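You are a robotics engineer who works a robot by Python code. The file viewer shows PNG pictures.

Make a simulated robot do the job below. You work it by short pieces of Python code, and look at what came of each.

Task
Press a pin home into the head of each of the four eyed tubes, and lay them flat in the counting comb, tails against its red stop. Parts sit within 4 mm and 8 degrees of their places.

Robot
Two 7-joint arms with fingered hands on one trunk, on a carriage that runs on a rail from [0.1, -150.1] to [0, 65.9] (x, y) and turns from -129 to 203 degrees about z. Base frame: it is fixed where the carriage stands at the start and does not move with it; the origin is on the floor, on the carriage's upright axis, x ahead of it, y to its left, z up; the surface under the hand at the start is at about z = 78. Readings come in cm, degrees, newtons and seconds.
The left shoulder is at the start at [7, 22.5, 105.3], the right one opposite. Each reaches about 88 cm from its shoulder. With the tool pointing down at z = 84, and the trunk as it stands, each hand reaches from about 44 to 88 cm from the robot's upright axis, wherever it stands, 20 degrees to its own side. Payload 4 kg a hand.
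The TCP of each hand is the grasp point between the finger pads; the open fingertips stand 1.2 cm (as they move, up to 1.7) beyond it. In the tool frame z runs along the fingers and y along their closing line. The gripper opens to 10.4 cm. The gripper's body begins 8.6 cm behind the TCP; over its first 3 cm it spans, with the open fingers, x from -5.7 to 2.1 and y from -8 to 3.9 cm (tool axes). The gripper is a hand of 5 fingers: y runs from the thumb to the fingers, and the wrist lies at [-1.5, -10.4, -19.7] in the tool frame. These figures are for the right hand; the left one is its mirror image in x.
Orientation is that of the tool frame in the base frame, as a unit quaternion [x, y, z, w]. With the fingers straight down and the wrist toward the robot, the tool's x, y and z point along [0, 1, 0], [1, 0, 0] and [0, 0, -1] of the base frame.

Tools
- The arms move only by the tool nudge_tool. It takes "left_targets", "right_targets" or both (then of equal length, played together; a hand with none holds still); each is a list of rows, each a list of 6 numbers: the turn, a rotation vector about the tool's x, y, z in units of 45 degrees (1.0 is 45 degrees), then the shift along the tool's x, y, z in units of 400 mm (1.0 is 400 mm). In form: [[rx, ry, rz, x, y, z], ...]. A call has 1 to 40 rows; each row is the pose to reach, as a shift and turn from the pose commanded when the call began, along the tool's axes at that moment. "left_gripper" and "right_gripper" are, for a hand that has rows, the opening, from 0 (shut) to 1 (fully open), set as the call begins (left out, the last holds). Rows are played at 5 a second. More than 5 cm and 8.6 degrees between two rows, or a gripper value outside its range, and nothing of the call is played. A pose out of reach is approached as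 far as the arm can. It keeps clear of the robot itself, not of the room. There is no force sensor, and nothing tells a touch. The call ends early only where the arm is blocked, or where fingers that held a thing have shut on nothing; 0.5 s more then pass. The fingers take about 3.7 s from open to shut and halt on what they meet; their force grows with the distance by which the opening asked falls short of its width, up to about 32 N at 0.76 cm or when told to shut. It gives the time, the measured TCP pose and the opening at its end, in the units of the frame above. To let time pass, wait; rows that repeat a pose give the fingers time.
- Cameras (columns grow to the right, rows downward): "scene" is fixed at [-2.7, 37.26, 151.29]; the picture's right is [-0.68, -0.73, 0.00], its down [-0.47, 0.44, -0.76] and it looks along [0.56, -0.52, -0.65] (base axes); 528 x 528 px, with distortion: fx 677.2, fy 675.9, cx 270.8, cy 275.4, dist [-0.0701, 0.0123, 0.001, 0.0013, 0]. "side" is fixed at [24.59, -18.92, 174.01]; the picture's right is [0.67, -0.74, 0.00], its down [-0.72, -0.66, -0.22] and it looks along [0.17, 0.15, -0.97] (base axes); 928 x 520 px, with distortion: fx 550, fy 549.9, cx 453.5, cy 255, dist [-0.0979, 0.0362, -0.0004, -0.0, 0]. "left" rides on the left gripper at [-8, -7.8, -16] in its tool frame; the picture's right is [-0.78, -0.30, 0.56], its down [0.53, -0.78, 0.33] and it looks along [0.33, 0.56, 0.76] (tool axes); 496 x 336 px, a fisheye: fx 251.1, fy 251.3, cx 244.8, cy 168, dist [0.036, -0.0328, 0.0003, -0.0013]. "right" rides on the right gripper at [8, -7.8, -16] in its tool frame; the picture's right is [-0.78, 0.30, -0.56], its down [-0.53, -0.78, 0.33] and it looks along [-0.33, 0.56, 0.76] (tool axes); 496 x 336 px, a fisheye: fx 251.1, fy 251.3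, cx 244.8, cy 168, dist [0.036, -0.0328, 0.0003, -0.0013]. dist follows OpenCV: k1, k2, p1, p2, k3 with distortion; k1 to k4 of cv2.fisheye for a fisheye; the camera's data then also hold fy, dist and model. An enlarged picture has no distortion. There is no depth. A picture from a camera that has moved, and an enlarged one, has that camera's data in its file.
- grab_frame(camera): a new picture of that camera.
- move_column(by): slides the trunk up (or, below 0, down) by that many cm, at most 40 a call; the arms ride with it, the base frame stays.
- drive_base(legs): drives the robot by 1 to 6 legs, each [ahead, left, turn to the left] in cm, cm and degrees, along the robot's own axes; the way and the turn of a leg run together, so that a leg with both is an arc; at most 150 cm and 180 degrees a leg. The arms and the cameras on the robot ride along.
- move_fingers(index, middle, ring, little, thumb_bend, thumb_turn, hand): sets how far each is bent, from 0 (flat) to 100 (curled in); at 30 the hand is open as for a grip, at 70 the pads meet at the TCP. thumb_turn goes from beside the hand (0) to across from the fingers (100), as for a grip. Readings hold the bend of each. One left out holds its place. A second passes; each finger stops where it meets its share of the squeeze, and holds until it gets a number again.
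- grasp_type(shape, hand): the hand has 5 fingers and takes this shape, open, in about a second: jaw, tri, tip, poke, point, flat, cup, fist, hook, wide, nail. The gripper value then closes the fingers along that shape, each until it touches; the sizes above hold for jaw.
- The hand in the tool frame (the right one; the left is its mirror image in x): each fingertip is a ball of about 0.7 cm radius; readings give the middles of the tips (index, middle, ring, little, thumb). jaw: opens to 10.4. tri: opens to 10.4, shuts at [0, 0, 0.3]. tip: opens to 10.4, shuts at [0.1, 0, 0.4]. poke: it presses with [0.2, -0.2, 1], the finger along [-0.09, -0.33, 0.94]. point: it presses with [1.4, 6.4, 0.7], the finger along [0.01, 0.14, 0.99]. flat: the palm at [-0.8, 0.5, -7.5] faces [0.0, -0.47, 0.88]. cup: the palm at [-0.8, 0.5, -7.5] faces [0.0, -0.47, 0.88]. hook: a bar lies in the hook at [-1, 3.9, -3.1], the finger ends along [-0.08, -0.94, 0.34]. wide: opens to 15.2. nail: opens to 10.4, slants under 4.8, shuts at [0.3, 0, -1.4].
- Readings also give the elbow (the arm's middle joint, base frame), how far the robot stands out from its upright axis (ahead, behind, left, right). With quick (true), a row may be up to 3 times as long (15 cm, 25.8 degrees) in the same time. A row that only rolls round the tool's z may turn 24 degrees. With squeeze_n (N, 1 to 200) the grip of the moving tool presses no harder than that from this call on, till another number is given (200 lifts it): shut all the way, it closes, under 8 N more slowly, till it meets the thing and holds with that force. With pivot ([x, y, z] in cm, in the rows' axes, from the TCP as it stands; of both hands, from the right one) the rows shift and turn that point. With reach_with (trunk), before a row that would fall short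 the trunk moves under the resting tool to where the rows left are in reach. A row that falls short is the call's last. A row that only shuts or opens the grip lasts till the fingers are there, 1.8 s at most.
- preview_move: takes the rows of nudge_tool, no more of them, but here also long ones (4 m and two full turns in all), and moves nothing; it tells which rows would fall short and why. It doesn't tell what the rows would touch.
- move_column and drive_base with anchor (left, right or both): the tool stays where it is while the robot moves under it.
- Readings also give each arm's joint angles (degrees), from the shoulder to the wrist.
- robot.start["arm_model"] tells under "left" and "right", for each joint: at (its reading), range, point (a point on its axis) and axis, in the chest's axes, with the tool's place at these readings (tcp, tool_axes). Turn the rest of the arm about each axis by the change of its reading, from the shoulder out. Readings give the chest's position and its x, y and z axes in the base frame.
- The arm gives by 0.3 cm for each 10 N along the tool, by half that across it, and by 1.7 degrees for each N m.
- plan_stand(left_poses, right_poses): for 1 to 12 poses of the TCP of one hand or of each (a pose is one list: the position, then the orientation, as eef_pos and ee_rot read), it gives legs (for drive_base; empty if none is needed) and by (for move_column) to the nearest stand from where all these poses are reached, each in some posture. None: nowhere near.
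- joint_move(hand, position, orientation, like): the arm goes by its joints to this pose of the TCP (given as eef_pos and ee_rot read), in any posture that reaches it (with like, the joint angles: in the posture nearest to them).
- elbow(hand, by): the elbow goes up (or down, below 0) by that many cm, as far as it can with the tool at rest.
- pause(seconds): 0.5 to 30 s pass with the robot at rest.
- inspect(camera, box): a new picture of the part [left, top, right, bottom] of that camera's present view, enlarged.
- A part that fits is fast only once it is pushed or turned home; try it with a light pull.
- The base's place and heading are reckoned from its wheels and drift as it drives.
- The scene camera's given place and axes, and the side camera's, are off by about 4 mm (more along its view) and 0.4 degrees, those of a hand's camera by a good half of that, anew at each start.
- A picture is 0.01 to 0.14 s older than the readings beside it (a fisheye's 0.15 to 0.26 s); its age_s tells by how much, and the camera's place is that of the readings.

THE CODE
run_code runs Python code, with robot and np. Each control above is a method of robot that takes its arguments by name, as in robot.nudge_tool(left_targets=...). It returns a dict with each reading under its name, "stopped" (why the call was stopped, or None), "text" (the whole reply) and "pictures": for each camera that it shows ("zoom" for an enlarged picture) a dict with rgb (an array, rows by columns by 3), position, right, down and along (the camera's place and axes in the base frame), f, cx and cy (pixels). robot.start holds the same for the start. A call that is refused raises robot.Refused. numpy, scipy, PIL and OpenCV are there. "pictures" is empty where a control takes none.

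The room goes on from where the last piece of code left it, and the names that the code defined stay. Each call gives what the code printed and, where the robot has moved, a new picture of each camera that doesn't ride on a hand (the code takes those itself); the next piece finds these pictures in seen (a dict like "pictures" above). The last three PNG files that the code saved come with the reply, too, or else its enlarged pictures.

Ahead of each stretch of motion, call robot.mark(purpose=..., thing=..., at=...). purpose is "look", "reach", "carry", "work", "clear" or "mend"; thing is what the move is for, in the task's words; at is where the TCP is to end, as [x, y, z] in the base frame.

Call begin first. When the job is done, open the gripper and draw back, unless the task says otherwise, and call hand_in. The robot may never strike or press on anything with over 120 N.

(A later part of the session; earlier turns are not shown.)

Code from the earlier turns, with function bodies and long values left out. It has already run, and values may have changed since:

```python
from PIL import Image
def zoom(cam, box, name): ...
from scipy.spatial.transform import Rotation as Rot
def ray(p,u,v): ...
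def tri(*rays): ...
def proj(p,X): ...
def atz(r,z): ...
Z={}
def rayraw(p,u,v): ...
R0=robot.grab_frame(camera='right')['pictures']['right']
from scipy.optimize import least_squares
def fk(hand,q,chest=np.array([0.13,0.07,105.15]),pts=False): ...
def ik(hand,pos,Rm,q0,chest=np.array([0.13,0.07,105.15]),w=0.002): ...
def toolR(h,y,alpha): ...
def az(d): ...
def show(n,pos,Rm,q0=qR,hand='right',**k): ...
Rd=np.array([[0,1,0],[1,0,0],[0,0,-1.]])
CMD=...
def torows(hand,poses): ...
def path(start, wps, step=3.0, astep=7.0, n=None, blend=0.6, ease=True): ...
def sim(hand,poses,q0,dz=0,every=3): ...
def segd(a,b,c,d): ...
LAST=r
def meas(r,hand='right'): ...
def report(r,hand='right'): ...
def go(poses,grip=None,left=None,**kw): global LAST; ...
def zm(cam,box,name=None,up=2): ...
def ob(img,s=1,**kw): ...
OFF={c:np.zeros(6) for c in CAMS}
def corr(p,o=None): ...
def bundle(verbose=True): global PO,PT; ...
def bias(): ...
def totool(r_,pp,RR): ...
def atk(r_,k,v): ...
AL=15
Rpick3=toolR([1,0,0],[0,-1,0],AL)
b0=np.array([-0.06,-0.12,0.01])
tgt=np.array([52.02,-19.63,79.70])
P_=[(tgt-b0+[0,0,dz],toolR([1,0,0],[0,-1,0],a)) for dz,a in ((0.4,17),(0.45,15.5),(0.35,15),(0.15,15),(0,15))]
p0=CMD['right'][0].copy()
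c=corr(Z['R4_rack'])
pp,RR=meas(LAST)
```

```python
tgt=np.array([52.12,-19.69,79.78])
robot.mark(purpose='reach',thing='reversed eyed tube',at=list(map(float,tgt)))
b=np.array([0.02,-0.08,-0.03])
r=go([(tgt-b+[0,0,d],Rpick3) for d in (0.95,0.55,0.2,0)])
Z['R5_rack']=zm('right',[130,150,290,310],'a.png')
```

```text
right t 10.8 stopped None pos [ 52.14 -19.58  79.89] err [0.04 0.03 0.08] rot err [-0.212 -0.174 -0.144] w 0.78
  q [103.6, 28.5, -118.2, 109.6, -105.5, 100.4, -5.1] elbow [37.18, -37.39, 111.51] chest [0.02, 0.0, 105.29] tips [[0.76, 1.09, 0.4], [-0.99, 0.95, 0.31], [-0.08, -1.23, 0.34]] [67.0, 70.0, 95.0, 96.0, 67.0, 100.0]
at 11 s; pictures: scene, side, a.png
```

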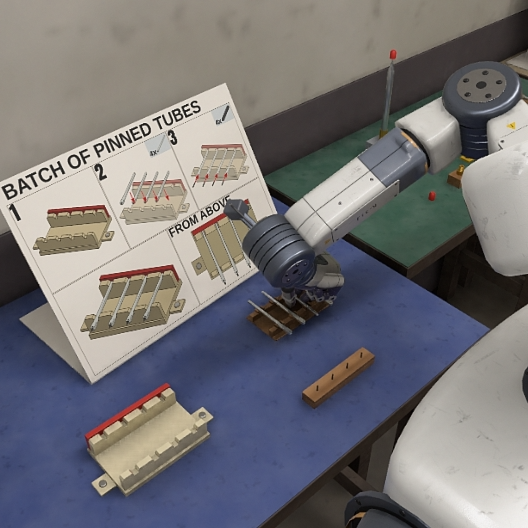

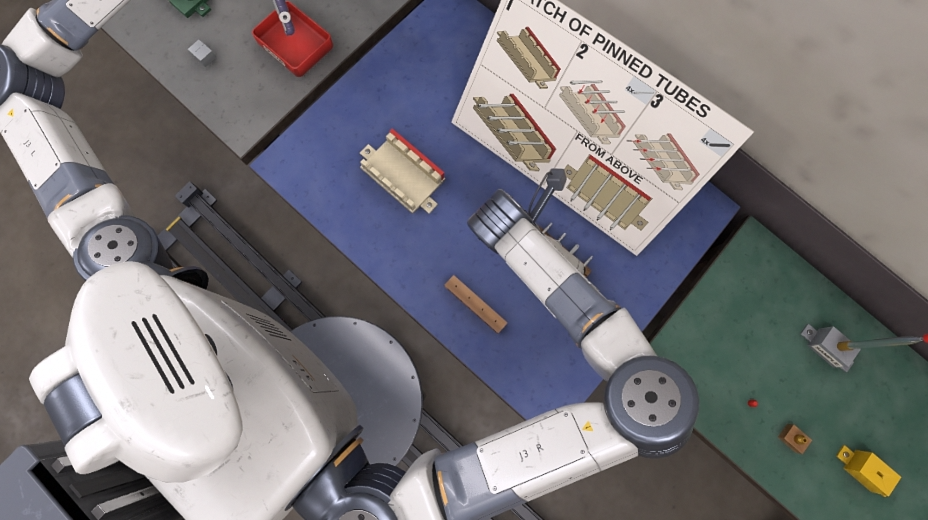

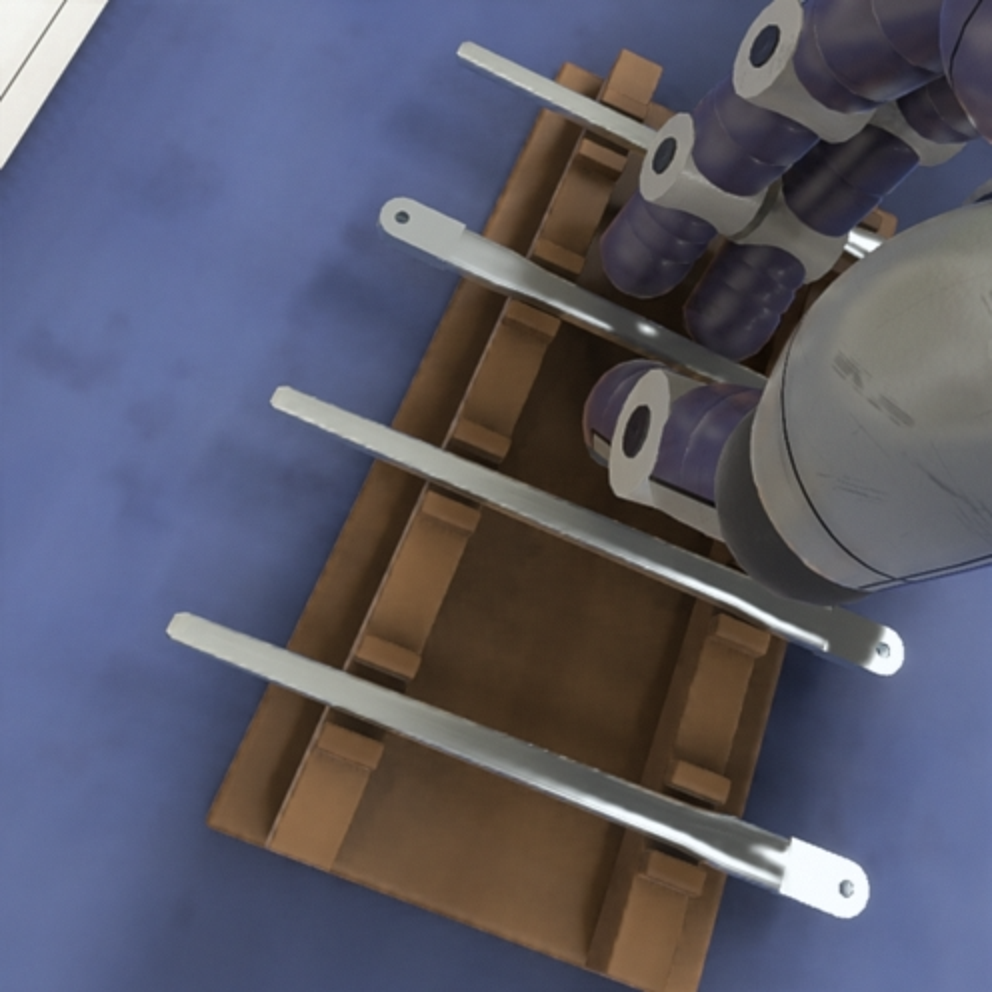

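```python
p0=CMD['right'][0].copy()
r=go([(p0+[0,0.02,-0.05],Rpick3)]+[(p0+[0,0.03,-0.1],Rpick3)]*3,grip=0)
Z['R6_rack']=zm('right',[165,150,285,270],'a.png')
_=zm('scene',[280,278,328,326],'b.png')
```

```text
right t 12.6 stopped None pos [ 52.18 -19.64  79.78] err [ 0.08 -0.06  0.07] rot err [ 0.129 -0.174 -0.099] w 0.0
  q [103.3, 28.6, -118.3, 109.6, -105.7, 100.1, -5.0] elbow [37.01, -37.12, 111.42] chest [0.06, -0.05, 105.29] tips [[0.89, 0.41, 0.26], [-0.96, -0.57, -0.29], [0.02, 0.88, -0.29]] [71.0, 75.0, 100.0, 100.0, 79.0, 100.0]
at 13 s; pictures: scene, side, a.png, b.png
```

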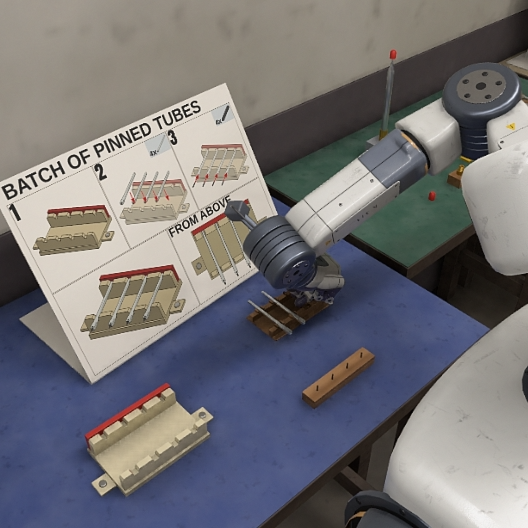

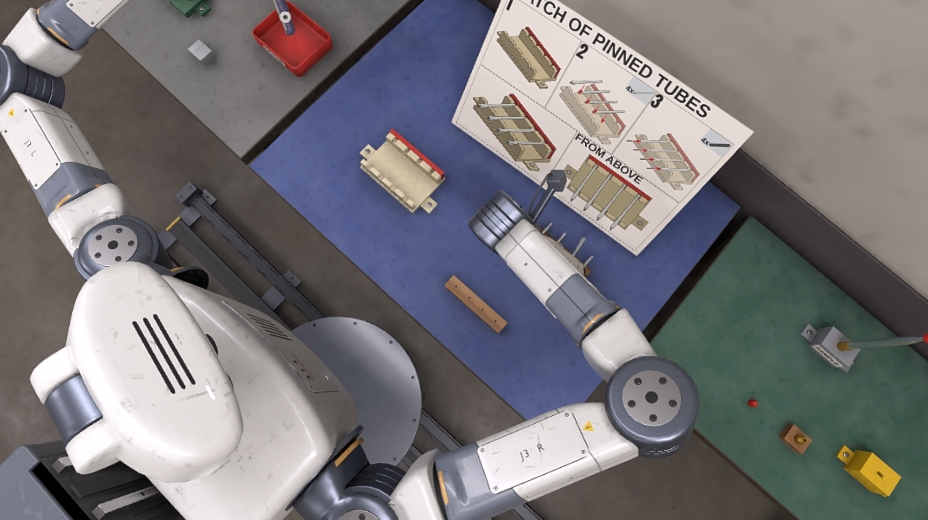

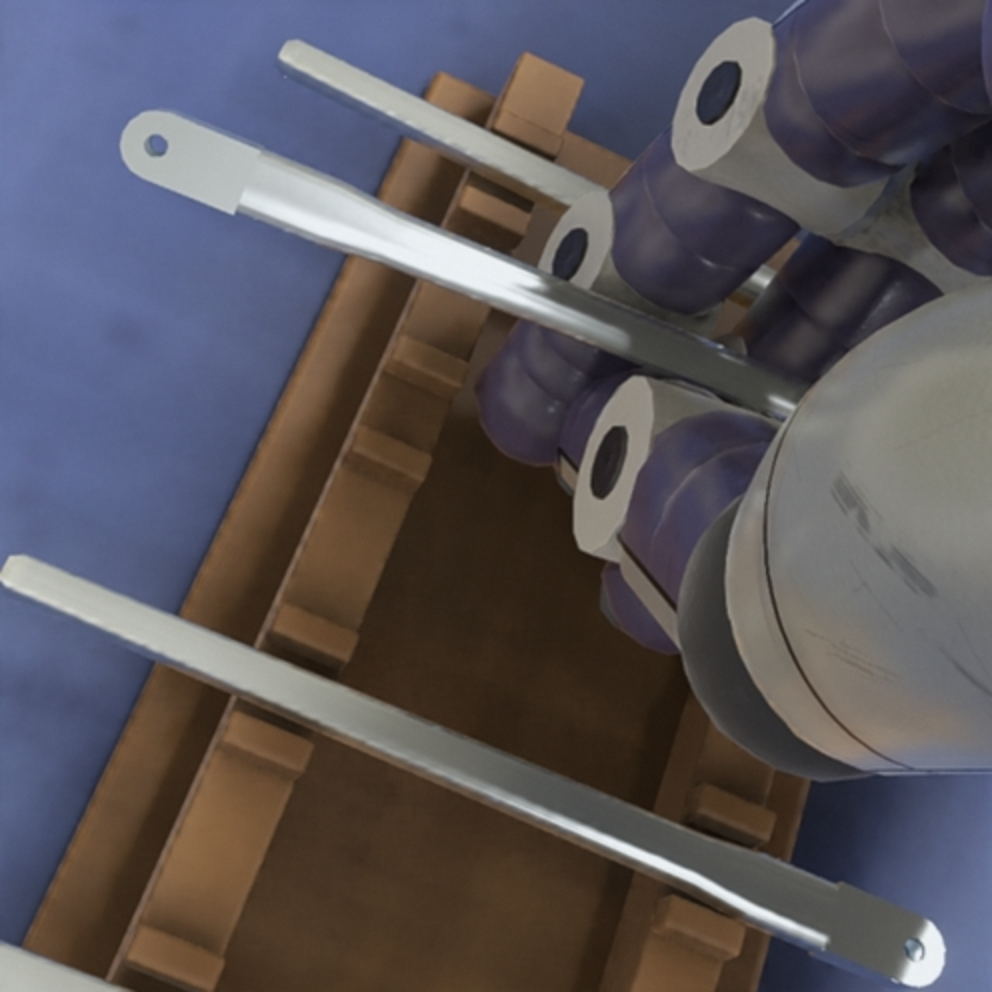

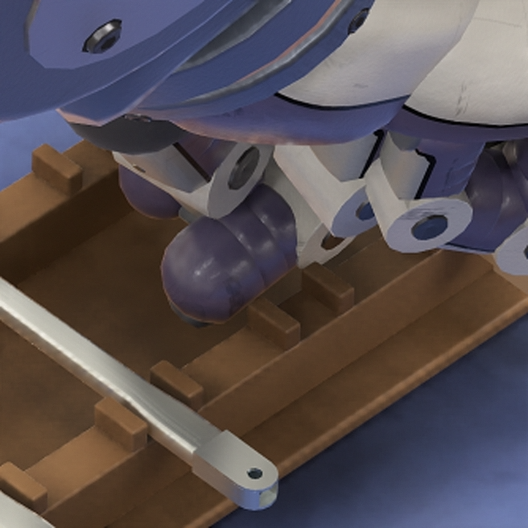

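```python
c=corr(Z['R6_rack']);pp,RR=meas(LAST)
for n,uv,x in (('idx dip',(569,254),1.8),('idx pip',(718,92),1.9),('thumb ip',(608,462),0.95)):
    print(n,atk(totool(ray(c,uv[0]/2,uv[1]/2),pp,RR),0,x))
ZL=zm('left',[410,150,455,200],'a.png')
ZS=zm('side',[530,215,620,275],'b.png')
print(LAST['text'])
```

```text
idx dip [ 1.8    1.267 -1.346]
idx pip [ 1.9    2.241 -3.475]
thumb ip [ 0.95  -0.698 -1.929]
t: 12.6
left_eef_pos: [52.84, 35.1, 100.05]
left_ee_rot: [0.715, 0.601, -0.229, 0.273]
left_width: 10.38
left_shape: jaw
left_bend: [30.0, 30.0, 30.0, 30.0, 30.0, 97.0]
left_fingertips: [[-0.61, 5.8, 0.26], [1.11, 5.93, 0.44], [2.79, 5.96, 0.01], [4.26, 5.71, -1.88], [0.0, -5.94, 0.16]]
left_joint angles: [71.9, 83.9, -57.7, 98.4, -56.9, 55.3, -167.8]
left_elbow: [12.57, 56.01, 104.6]
right_eef_pos: [52.18, -19.64, 79.78]
right_ee_rot: [0.991, -0.001, 0.132, -0.001]
right_width: 0.0
right_shape: tri
right_bend: [71.0, 75.0, 100.0, 100.0, 79.0, 100.0]
right_fingertips: [[0.89, 0.41, 0.26], [-0.96, -0.57, -0.29], [-2.46, -0.65, -6.38], [-3.61, -0.7, -7.05], [0.02, 0.88, -0.29]]
right_joint angles: [103.3, 28.6, -118.3, 109.6, -105.7, 100.1, -5.0]
right_elbow: [37.01, -37.12, 111.42]
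right joints allow a turn about the tool's z of: [210.0, -140.0]
trunk travel left (down, up): [-54.8, 39.2]
robot x, y, heading: [0.51, -0.32, -0.0]
stands out: [60.8, 22.8, 87.9, 172.1]
chest position: [0.06, -0.05, 105.29]
chest axes: [[1.0, 0.0, 0.0], [0.0, 1.0, 0.0], [0.0, 0.0, 1.0]]
at 13 s; pictures: a.png, b.png
```

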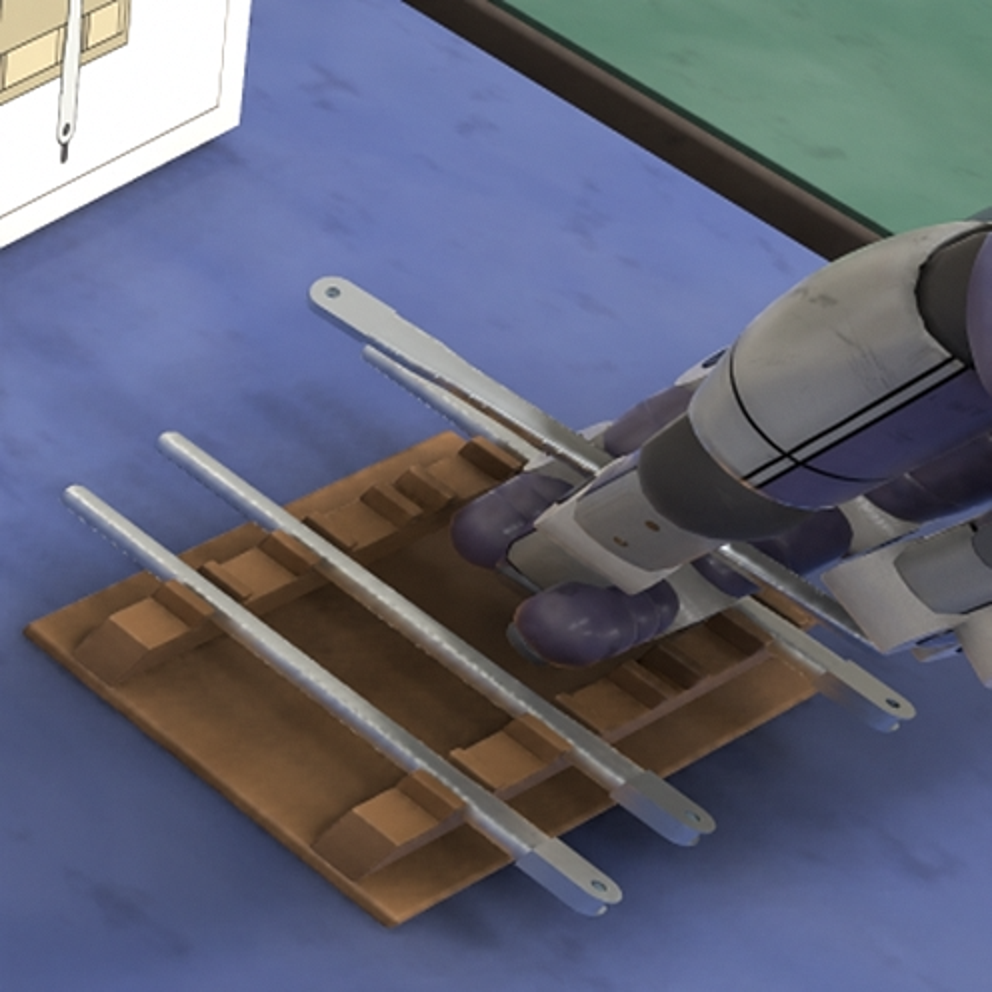

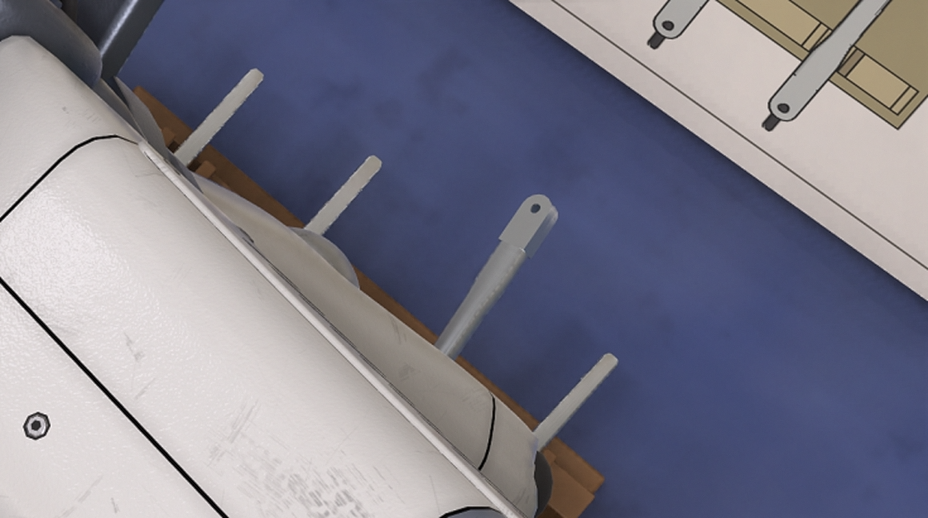

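```python
X,e=tri(ray(c,155/2,145/2),ray(corr(ZL),332/2,292/2),ray(corr(ZS),535,208));print('eye',X,e)
AL=5
Rpick=toolR([-1,0,0],[0,1,0],AL);Rpick3=toolR([1,0,0],[0,-1,0],AL)
robot.mark(purpose='mend',thing='reversed eyed tube',at=[52.0,-19.66,79.75])
r=go(path(CMD['right'],[([51.95,-19.60,79.72],Rpick3)],n=6),grip=0.035,squeeze_n=4)
Z['R7_rack']=zm('right',[165,150,285,270],'a.png')
_=zm('scene',[280,278,328,326],'b.png')
ZL=zm('left',[410,150,455,200],'c.png')
```

```text
eye [ 57.448 -19.739  82.073] [0.11415415994496826, 0.06654257372336096, 0.06854582830766374]
right t 14.3 stopped None pos [ 51.91 -19.6   79.57] err [-0.04  0.   -0.15] rot err [ 0.005  0.185 -0.114] w 0.59
  q [102.7, 27.6, -116.6, 103.0, -98.2, 101.7, -15.4] elbow [37.65, -37.13, 111.1] chest [0.06, -0.05, 105.29] tips [[1.14, 0.87, 0.64], [-1.04, 0.11, 0.01], [0.12, -0.24, -0.29]] [63.0, 73.0, 95.0, 96.0, 65.0, 100.0]
at 14 s; pictures: scene, side, a.png, b.png, c.png
```

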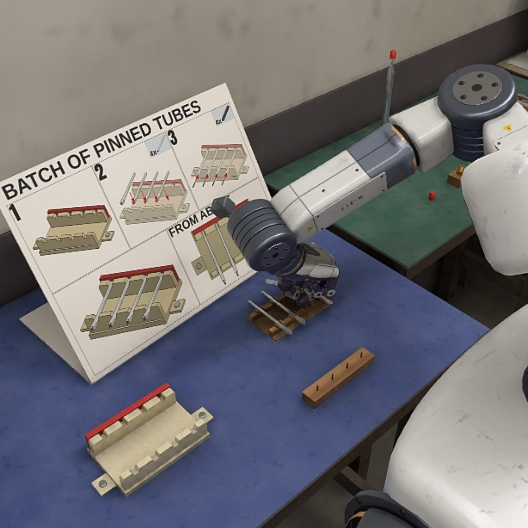

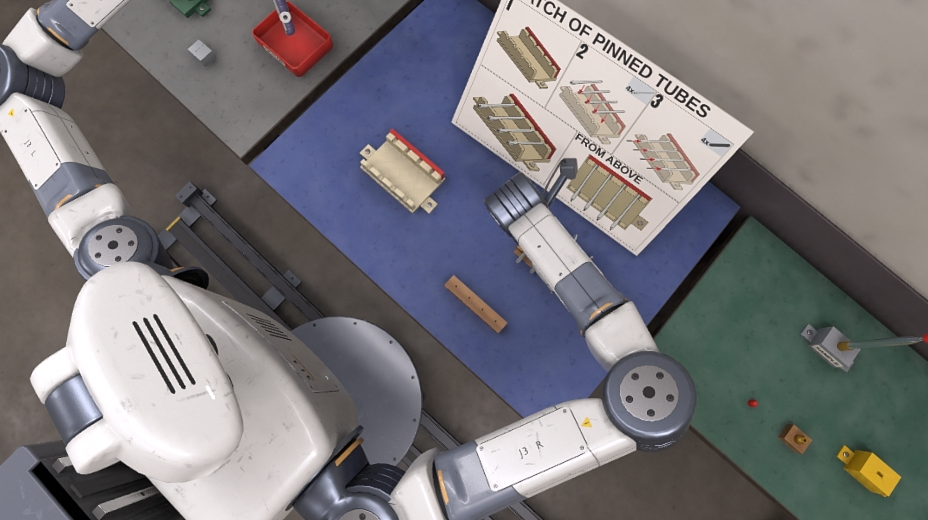

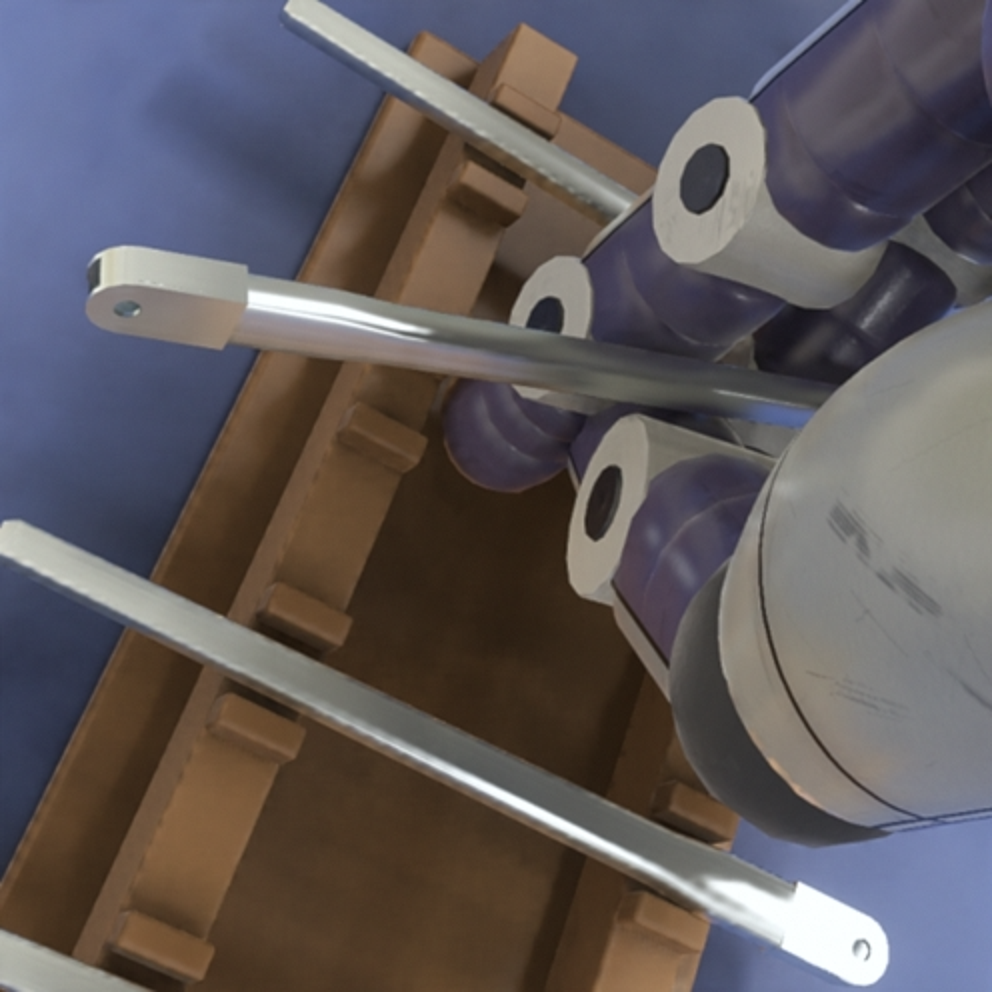

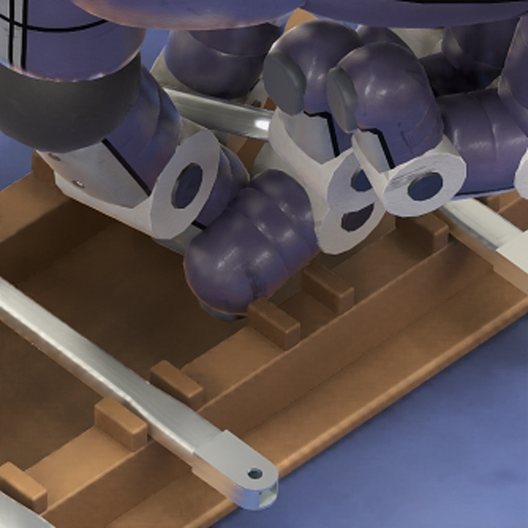

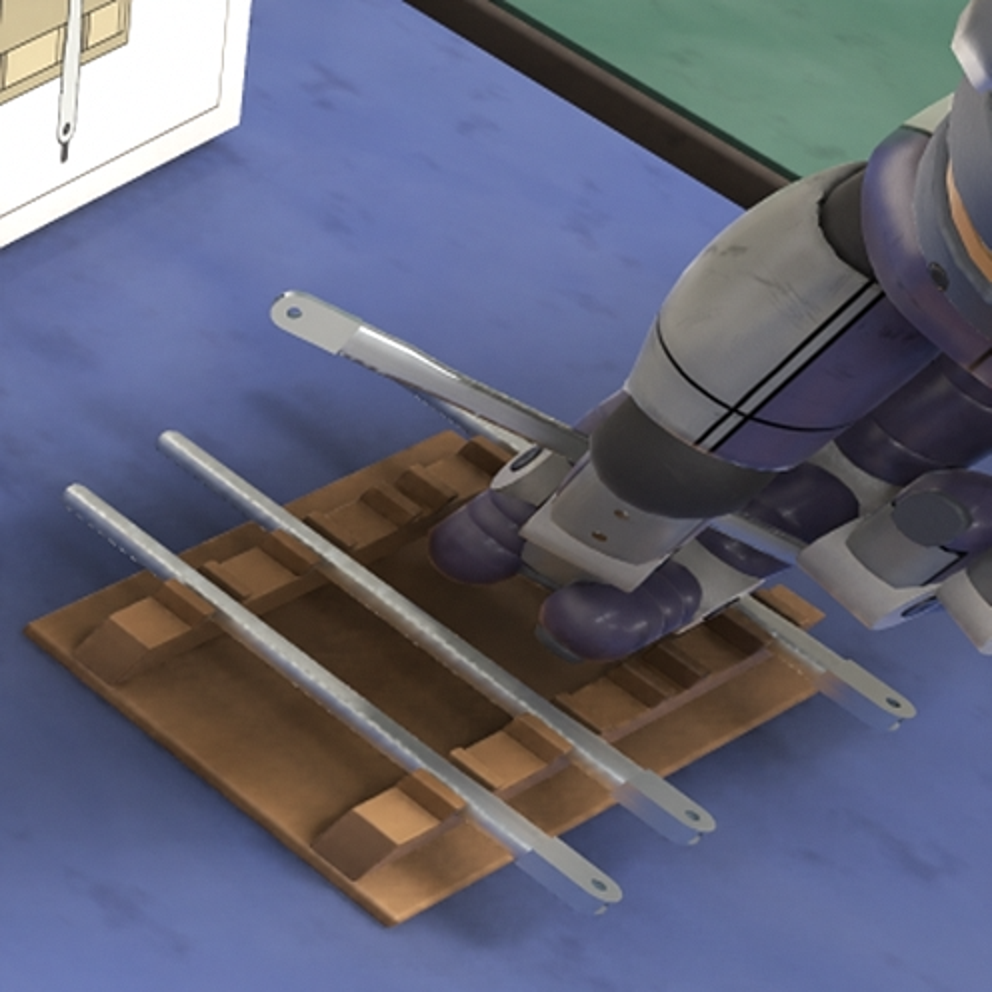

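```python
r=go([(CMD['right'][0]+[0,0,0.05],Rpick3)]*3,grip=0.09)
Z['R8_rack']=zm('right',[165,150,285,270],'a.png')
ZS=zm('scene',[280,278,328,326],'b.png')
ZL=zm('left',[410,150,455,200],'c.png')
```

```text
right t 15.5 stopped None pos [ 52.   -19.44  79.96] err [0.05 0.16 0.19] rot err [-0.109 -0.044 -0.119] w 1.08
  q [102.9, 27.5, -116.5, 102.9, -97.9, 102.0, -15.4] elbow [37.36, -36.67, 111.39] chest [-0.09, 0.11, 105.27] tips [[0.9, 1.15, 0.4], [-0.83, 1.21, 0.34], [-0.15, -1.24, 0.32]] [65.0, 67.0, 95.0, 96.0, 65.0, 100.0]
at 16 s; pictures: scene, side, a.png, b.png, c.png
```

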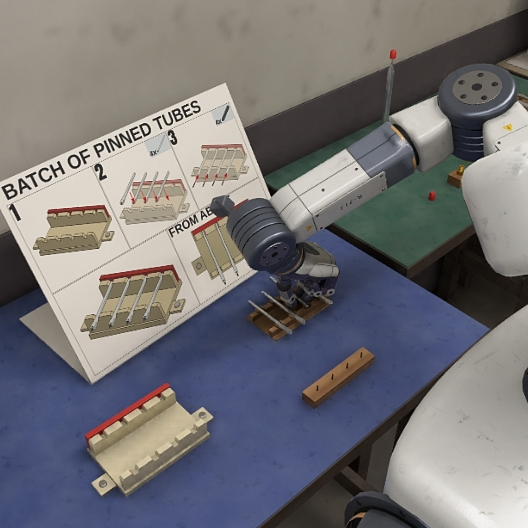

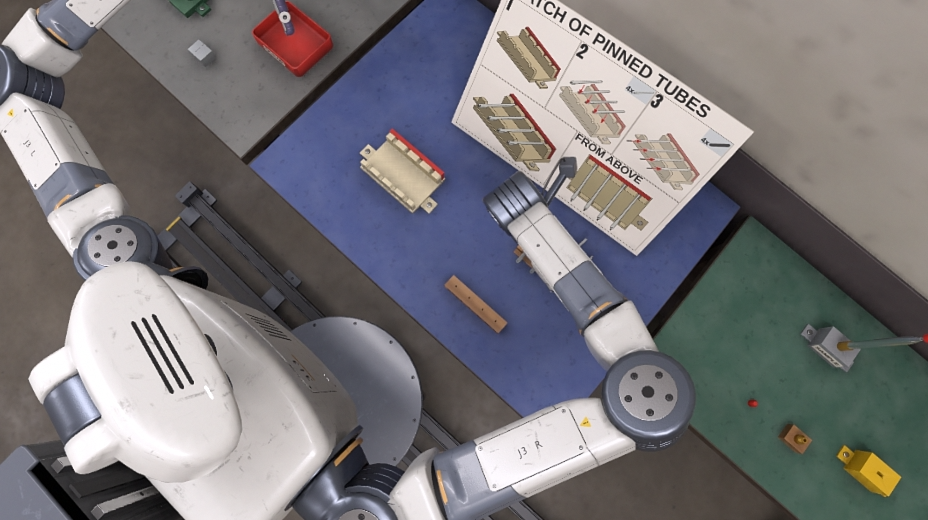

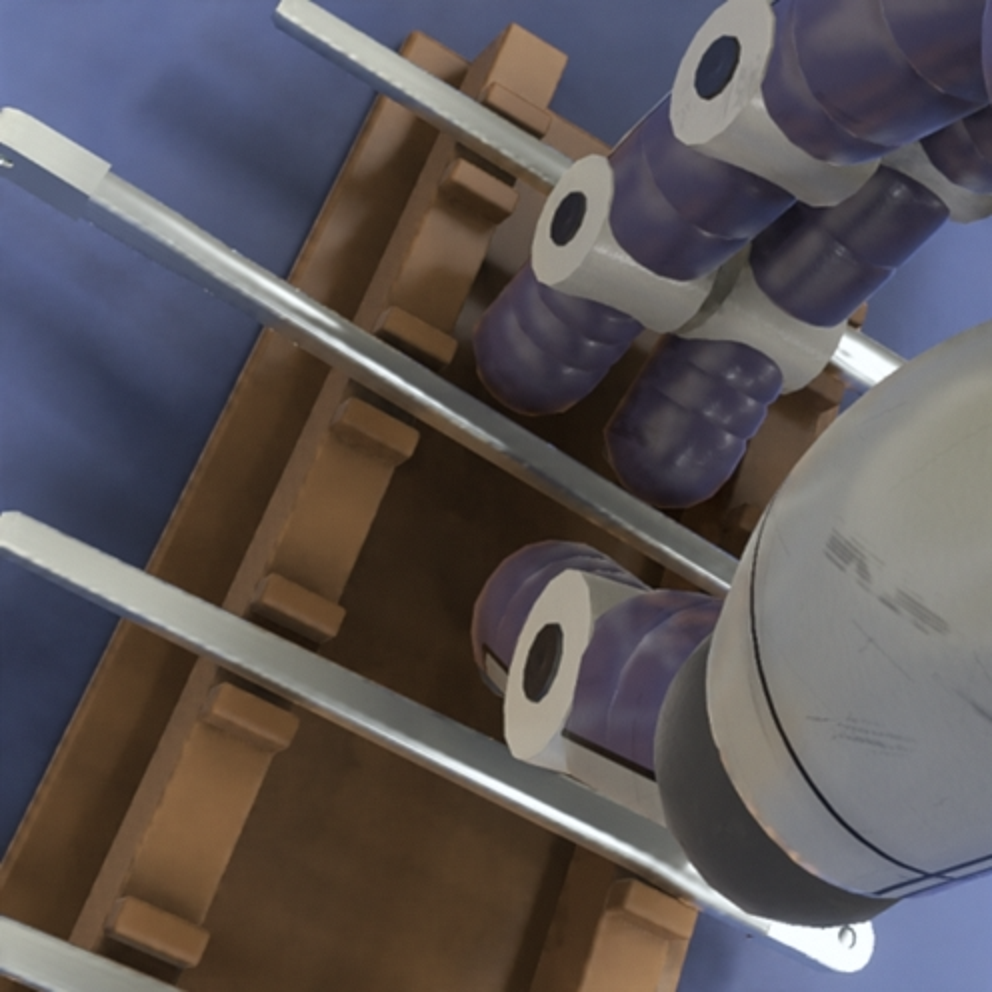

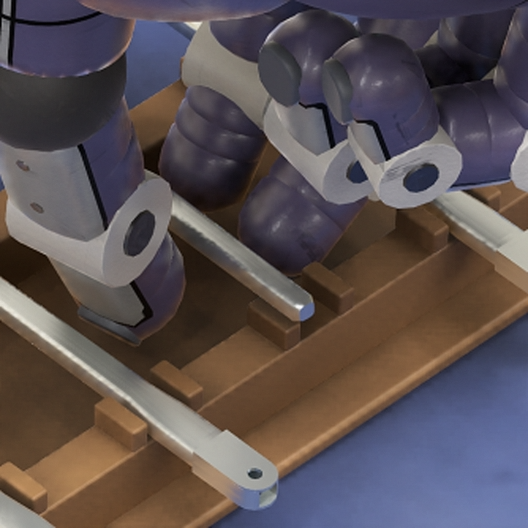

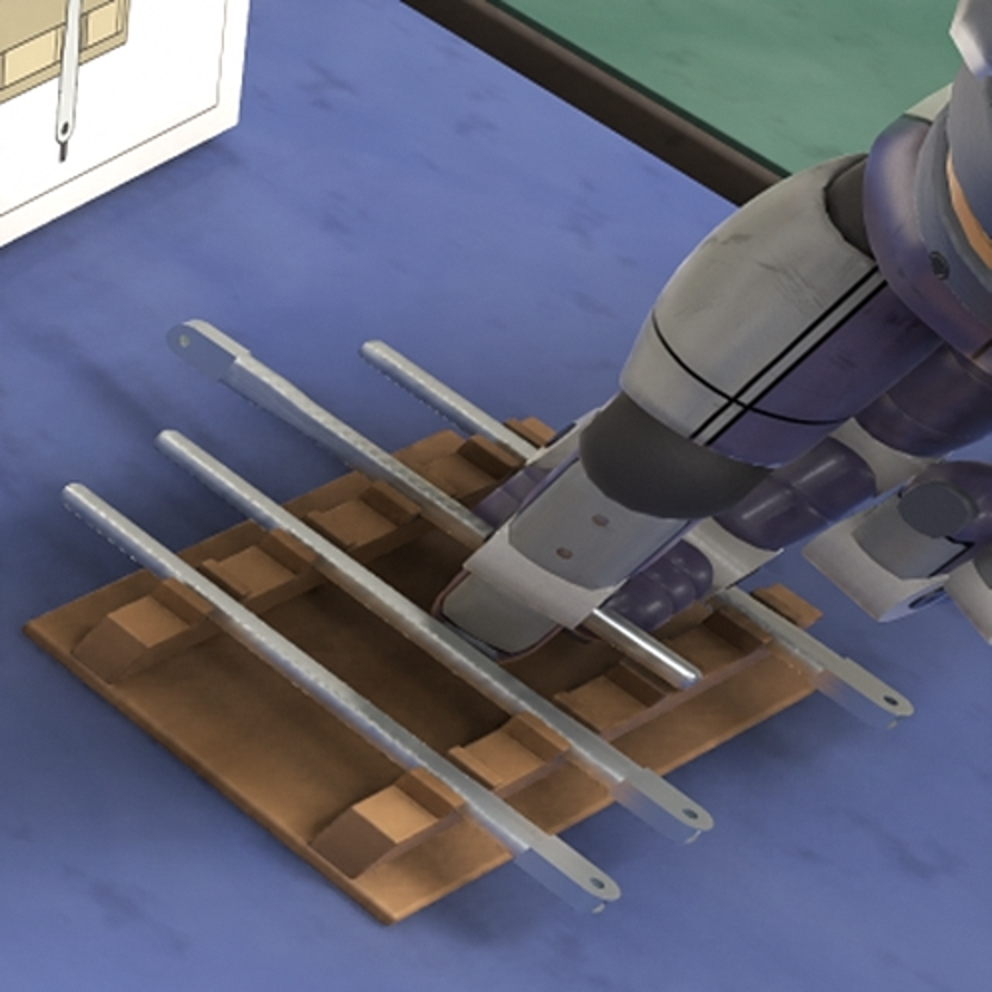

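```python
c=corr(Z['R8_rack']);cl=corr(ZL);cs=corr(ZS)
print('tail',tri(ray(cl,693/2,682/2),ray(cs,305,311)))
print('eye',tri(ray(cl,184/2,341/2),ray(c,4/2,162/2)))
for n in ('eye1','eye2','eye4','tail4','rb1','rb2'): print(n,proj(cl,PT[n])*2+.5,proj(c,PT[n])*2+.5)
for uv in ((300,316),(520,456),(700,566)): print(atz(ray(c,uv[0]/2,uv[1]/2),79.53))
```

```text
tail (array([ 49.234, -19.081,  80.251]), [0.045582749524499915, 0.045582749524507096])
eye (array([ 58.381, -19.717,  79.59 ]), [0.036620311329889146, 0.036620311329888744])
eye1 [582.675 886.116] [ 769.774 1275.144]
eye2 [676.671 817.093] [832.675 934.066]
eye4 [876.095 705.144] [957.218 416.876]
tail4 [348.427 350.209] [254.984   9.711]
rb1 [380.199 922.846] [ 528.527 1432.489]
rb2 [ 16.203 627.627] [-164.768 1168.02 ]
[ 55.184 -19.829  79.53 ]
[ 52.524 -19.636  79.53 ]
[ 50.233 -19.514  79.53 ]
at 16 s; pictures: none, as the robot has not moved
```

```python
LP=corr(Z['L1_rack'],OFF['left']+PO['L1'])
def cL(p):
    q=dict(p)
    for k in ('position','right','down','along'): q[k]=LP[k]
    return q
cl=cL(ZL)
print('tail',tri(ray(cl,693/2,682/2),ray(cs,305,311)),atz(ray(cs,305,311),79.55))
print('eye',tri(ray(cl,184/2,341/2),ray(c,4/2,162/2)))
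for n in ('eye1','eye2','eye4','tail4','rb1','rb2'): print(n,proj(cl,PT[n])*2+.5)
ZS=zm('scene',[298,290,322,314]);Image.fromarray(ZS['rgb']).resize((1056,1056),Image.BICUBIC).save('a.png')
Z['R8_wide']=zm('right',[125,145,300,320],'b.png');c=corr(Z['R8_wide'])
for n in ('eye1','eye2','tail1','tail2','tail4','rb1','rb2'): print(n,proj(c,PT[n])*2+.5)
```

```text
tail (array([ 49.333, -19.188,  80.116]), [0.047200560017043994, 0.047200560017055894]) [ 49.69  -19.587  79.55 ]
eye (array([ 58.424, -19.723,  79.539]), [0.0818812666551797, 0.08188126665518104])
eye1 [591.784 888.228]
eye2 [685.838 818.972]
eye4 [885.463 706.648]
tail4 [355.334 350.989]
rb1 [388.573 925.083]
rb2 [ 22.838 629.136]
eye1 [757.742 804.096]
eye2 [796.012 596.579]
tail1 [172.451 557.417]
tail2 [273.712 345.02 ]
tail4 [444.536  34.187]
rb1 [610.964 899.827]
rb2 [189.152 738.92 ]
at 16 s; pictures: a.png, b.png
```

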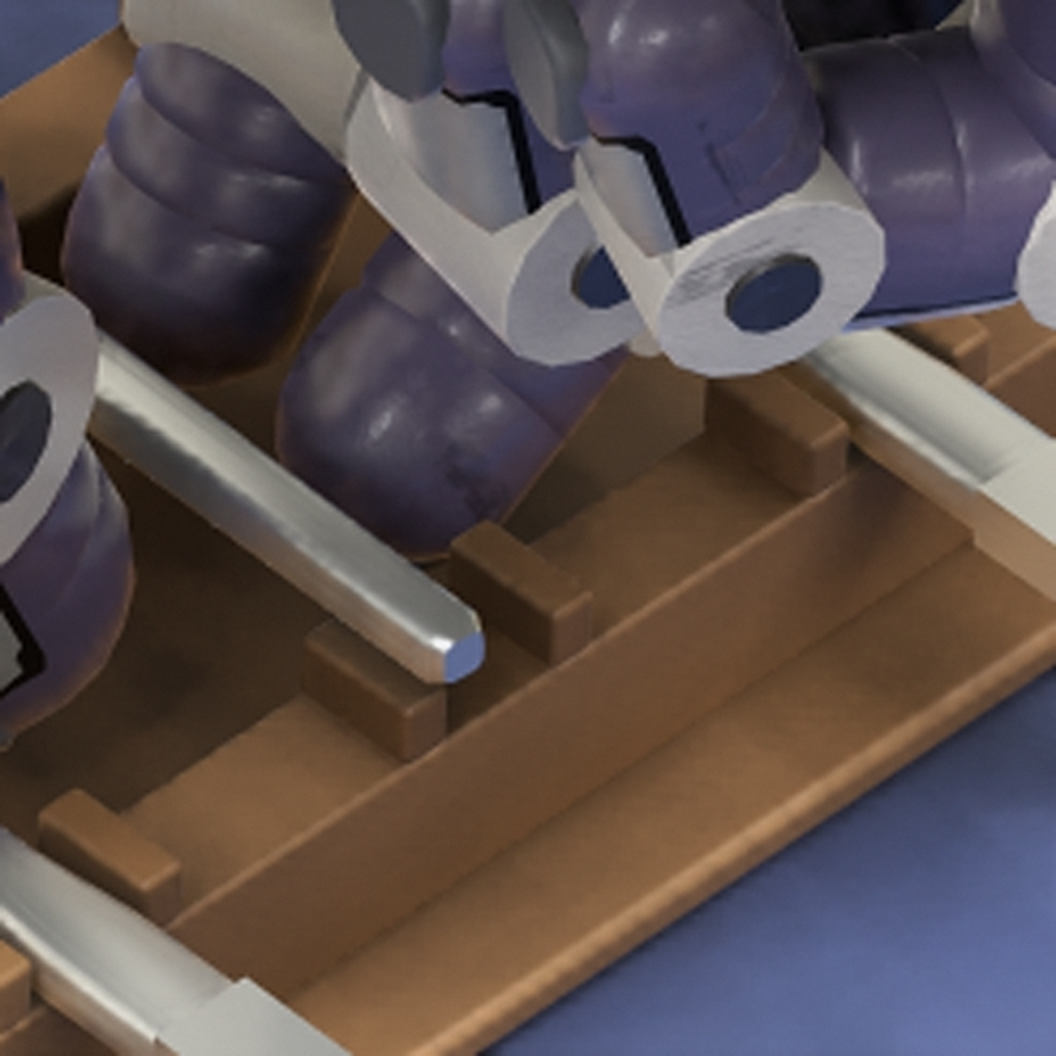

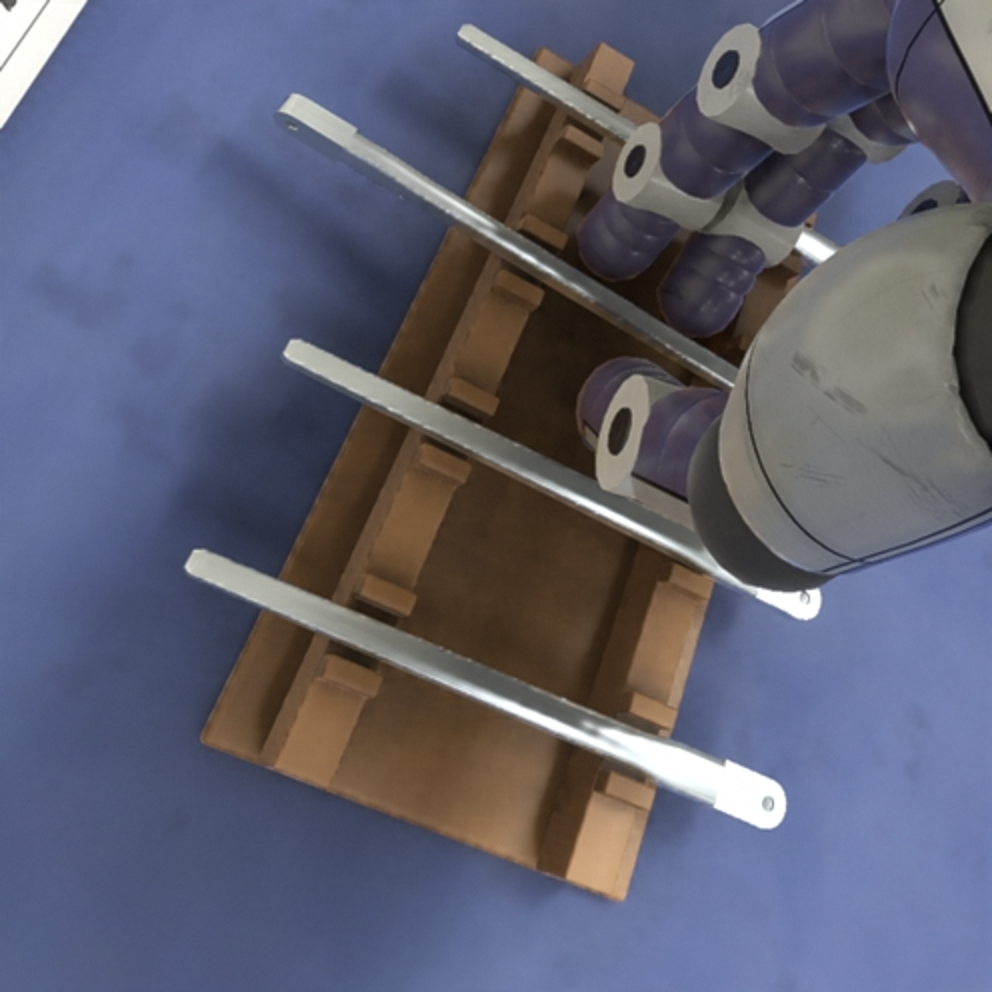

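```python
def axes(p): return np.c_[p['right'],p['down'],p['along']]
pp,RR=meas(LAST)
print(RR.T@(Z['R8_wide']['position']-pp), Rd.T@(R0['position']-robot.start['right_eef_pos']))
print(RR.T@axes(Z['R8_wide']));print(Rd.T@axes(R0))
TC=Rd.T@(R0['position']-robot.start['right_eef_pos']);RC=Rot.from_matrix(Rd.T@axes(R0)).as_matrix()
def cT(p):
    # right camera in the tool frame
    q=dict(p);q['position']=TC;q['right'],q['down'],q['along']=RC.T;return corr(q)
def cW(p,pos,R):
    q=cT(p);q['position']=pos+R@q['position']
    for k in ('right','down','along'): q[k]=R@q[k]
    return q
def h2(uv,s=2): return (np.array(uv,float)+.5)/s-.5
def pnp(p,obs,prior=None,s=2):
    p0,R0_=prior or CMD['right']
    def f(x):
        c=cW(p,p0+x[:3],Rot.from_rotvec(np.radians(x[3:])).as_matrix()@R0_)
        return np.r_[np.concatenate([(proj(c,PT[n])-h2(uv,s))/0.8 for n,uv in obs.items()]),x[:3]/0.2,x[3:]/0.3]
    r=least_squares(f,np.zeros(6));print('pnp',r.x,'res',np.abs(r.fun[:-6]).max()*0.8)
    return p0+r.x[:3],Rot.from_rotvec(np.radians(r.x[3:])).as_matrix()@R0_
pT,RT=pnp(Z['R8_wide'],dict(eye1=(768,803),eye2=(805,598),tail1=(186,560),tail2=(285,348),rb1=(623,899),rb2=(202,739)));print(pT,CMD['right'][0])
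c=cW(Z['R8_wide'],pT,RT);cs=corr(ZS)
rt=ray(cs,*h2((462,657)));re=ray(c,*h2((292,126)))
for zt in (79.5,79.7,79.9):
  T_=atz(rt,zt)
  for ze in (79.3,79.5,79.7):
    E=atz(re,ze)+[0,-0.2,0];print(T_,E,np.linalg.norm(E-T_),[proj(c,T_+(E-T_)*k).round(1)*2+.5 for k in (0.1,0.3,0.6)])
print(tri(re,ray(cl,*h2((184-4,341+3)))))
pnp(Z['R4_rack'],dict(eye1=(817,885),eye2=(854,656),tail1=(168,632),tail2=(267,413),tail4=(449,74),rb2=(205,822)),(np.array([52.08,-19.51,81.09]),toolR([1,0,0],[0,-1,0],15)))
pnp(Z['R5_rack'],dict(eye1=(846,888),eye2=(883,650),tail1=(168,623),tail2=(273,395),tail4=(459,48),rb2=(208,825)),(np.array([52.10,-19.61,79.81]),toolR([1,0,0],[0,-1,0],15)))
```

```text
[  7.851  -7.752 -16.007] [  8.01  -7.79 -16.04]
[[-0.776 -0.535 -0.335]
 [ 0.296 -0.777  0.555]
 [-0.557  0.331  0.761]]
[[-0.776 -0.535 -0.333]
 [ 0.296 -0.776  0.556]
 [-0.557  0.333  0.761]]
pnp [ 0.012  0.2    0.13   0.054 -0.081 -0.271] res 0.5429473523731758
[ 51.962 -19.4    79.9  ] [ 51.95 -19.6   79.77]
[ 49.713 -19.631  79.5  ] [ 58.516 -20.045  79.3  ] 8.814370890155878 [array([708.3, 357.5]), array([623.5, 307.5]), array([489.9, 228.9])]
[ 49.713 -19.631  79.5  ] [ 58.514 -19.951  79.5  ] 8.806207909496683 [array([708.7, 357.7]), array([624.5, 308.1]), array([491.1, 229.5])]
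[ 49.713 -19.631  79.5  ] [ 58.512 -19.858  79.7  ] 8.803577360167 [array([709.1, 357.9]), array([625.7, 308.7]), array([492.5, 230.3])]
[ 49.569 -19.474  79.7  ] [ 58.516 -20.045  79.3  ] 8.9740631426225 [array([717.5, 365.9]), array([630.1, 313.9]), array([493.1, 232.3])]
[ 49.569 -19.474  79.7  ] [ 58.514 -19.951  79.5  ] 8.959914841856618 [array([717.9, 366.1]), array([631.1, 314.5]), array([494.5, 232.9])]
[ 49.569 -19.474  79.7  ] [ 58.512 -19.858  79.7  ] 8.951192752587657 [array([718.3, 366.3]), array([632.3, 315.1]), array([495.7, 233.7])]
[ 49.424 -19.317  79.9  ] [ 58.516 -20.045  79.3  ] 9.140317934262002 [array([726.7, 374.5]), array([636.7, 320.3]), array([496.5, 235.7])]
[ 49.424 -19.317  79.9  ] [ 58.514 -19.951  79.5  ] 9.120404473181589 [array([727.1, 374.7]), array([637.9, 320.9]), array([497.7, 236.3])]
[ 49.424 -19.317  79.9  ] [ 58.512 -19.858  79.7  ] 9.105803457387948 [array([727.5, 374.9]), array([639.1, 321.5]), array([499.1, 237.1])]
(array([ 58.533, -19.801,  79.378]), [0.019246391835950217, 0.019246391835950654])
pnp [ 0.095  0.016 -0.22   0.49   0.363 -0.226] res 2.127327464654371
pnp [ 0.091  0.114  0.132  0.419  0.42  -0.263] res 1.9455930460003685
at 16 s; pictures: none, as the robot has not moved
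```

```python
Rg=toolR([0.995,-0.07,-0.06],[0,-1,0],AL)
robot.mark(purpose='mend',thing='reversed eyed tube',at=[52.0,-19.56,80.2])
r=go(path(CMD['right'],[([52.0,-19.58,80.32],Rg)],n=3))
Z['R9_wide']=zm('right',[125,145,300,320],'b.png');c=cW(Z['R9_wide'],*CMD['right'])
for n in ('eye1','eye2','tail1','tail2','tail4','rb1','rb2'): print(n,proj(c,PT[n])*2+.5)
```

```text
right t 16.6 stopped None pos [ 51.95 -19.64  80.37] err [-0.05 -0.06  0.05] rot err [ 0.295 -0.067 -0.117] w 0.89
  q [102.5, 26.7, -115.4, 98.8, -93.6, 104.1, -16.5] elbow [37.64, -35.99, 111.46] chest [0.04, 0.12, 105.25] tips [[0.88, 1.23, 0.34], [-0.81, 1.39, 0.52], [0.04, -1.33, 0.27]] [66.0, 64.0, 95.0, 96.0, 67.0, 100.0]
eye1 [765.399 799.823]
eye2 [792.31  597.247]
tail1 [193.944 609.728]
tail2 [279.952 387.303]
tail4 [429.171  56.597]
rb1 [626.747 898.293]
rb2 [214.276 781.697]
at 17 s; pictures: scene, side, b.png
```

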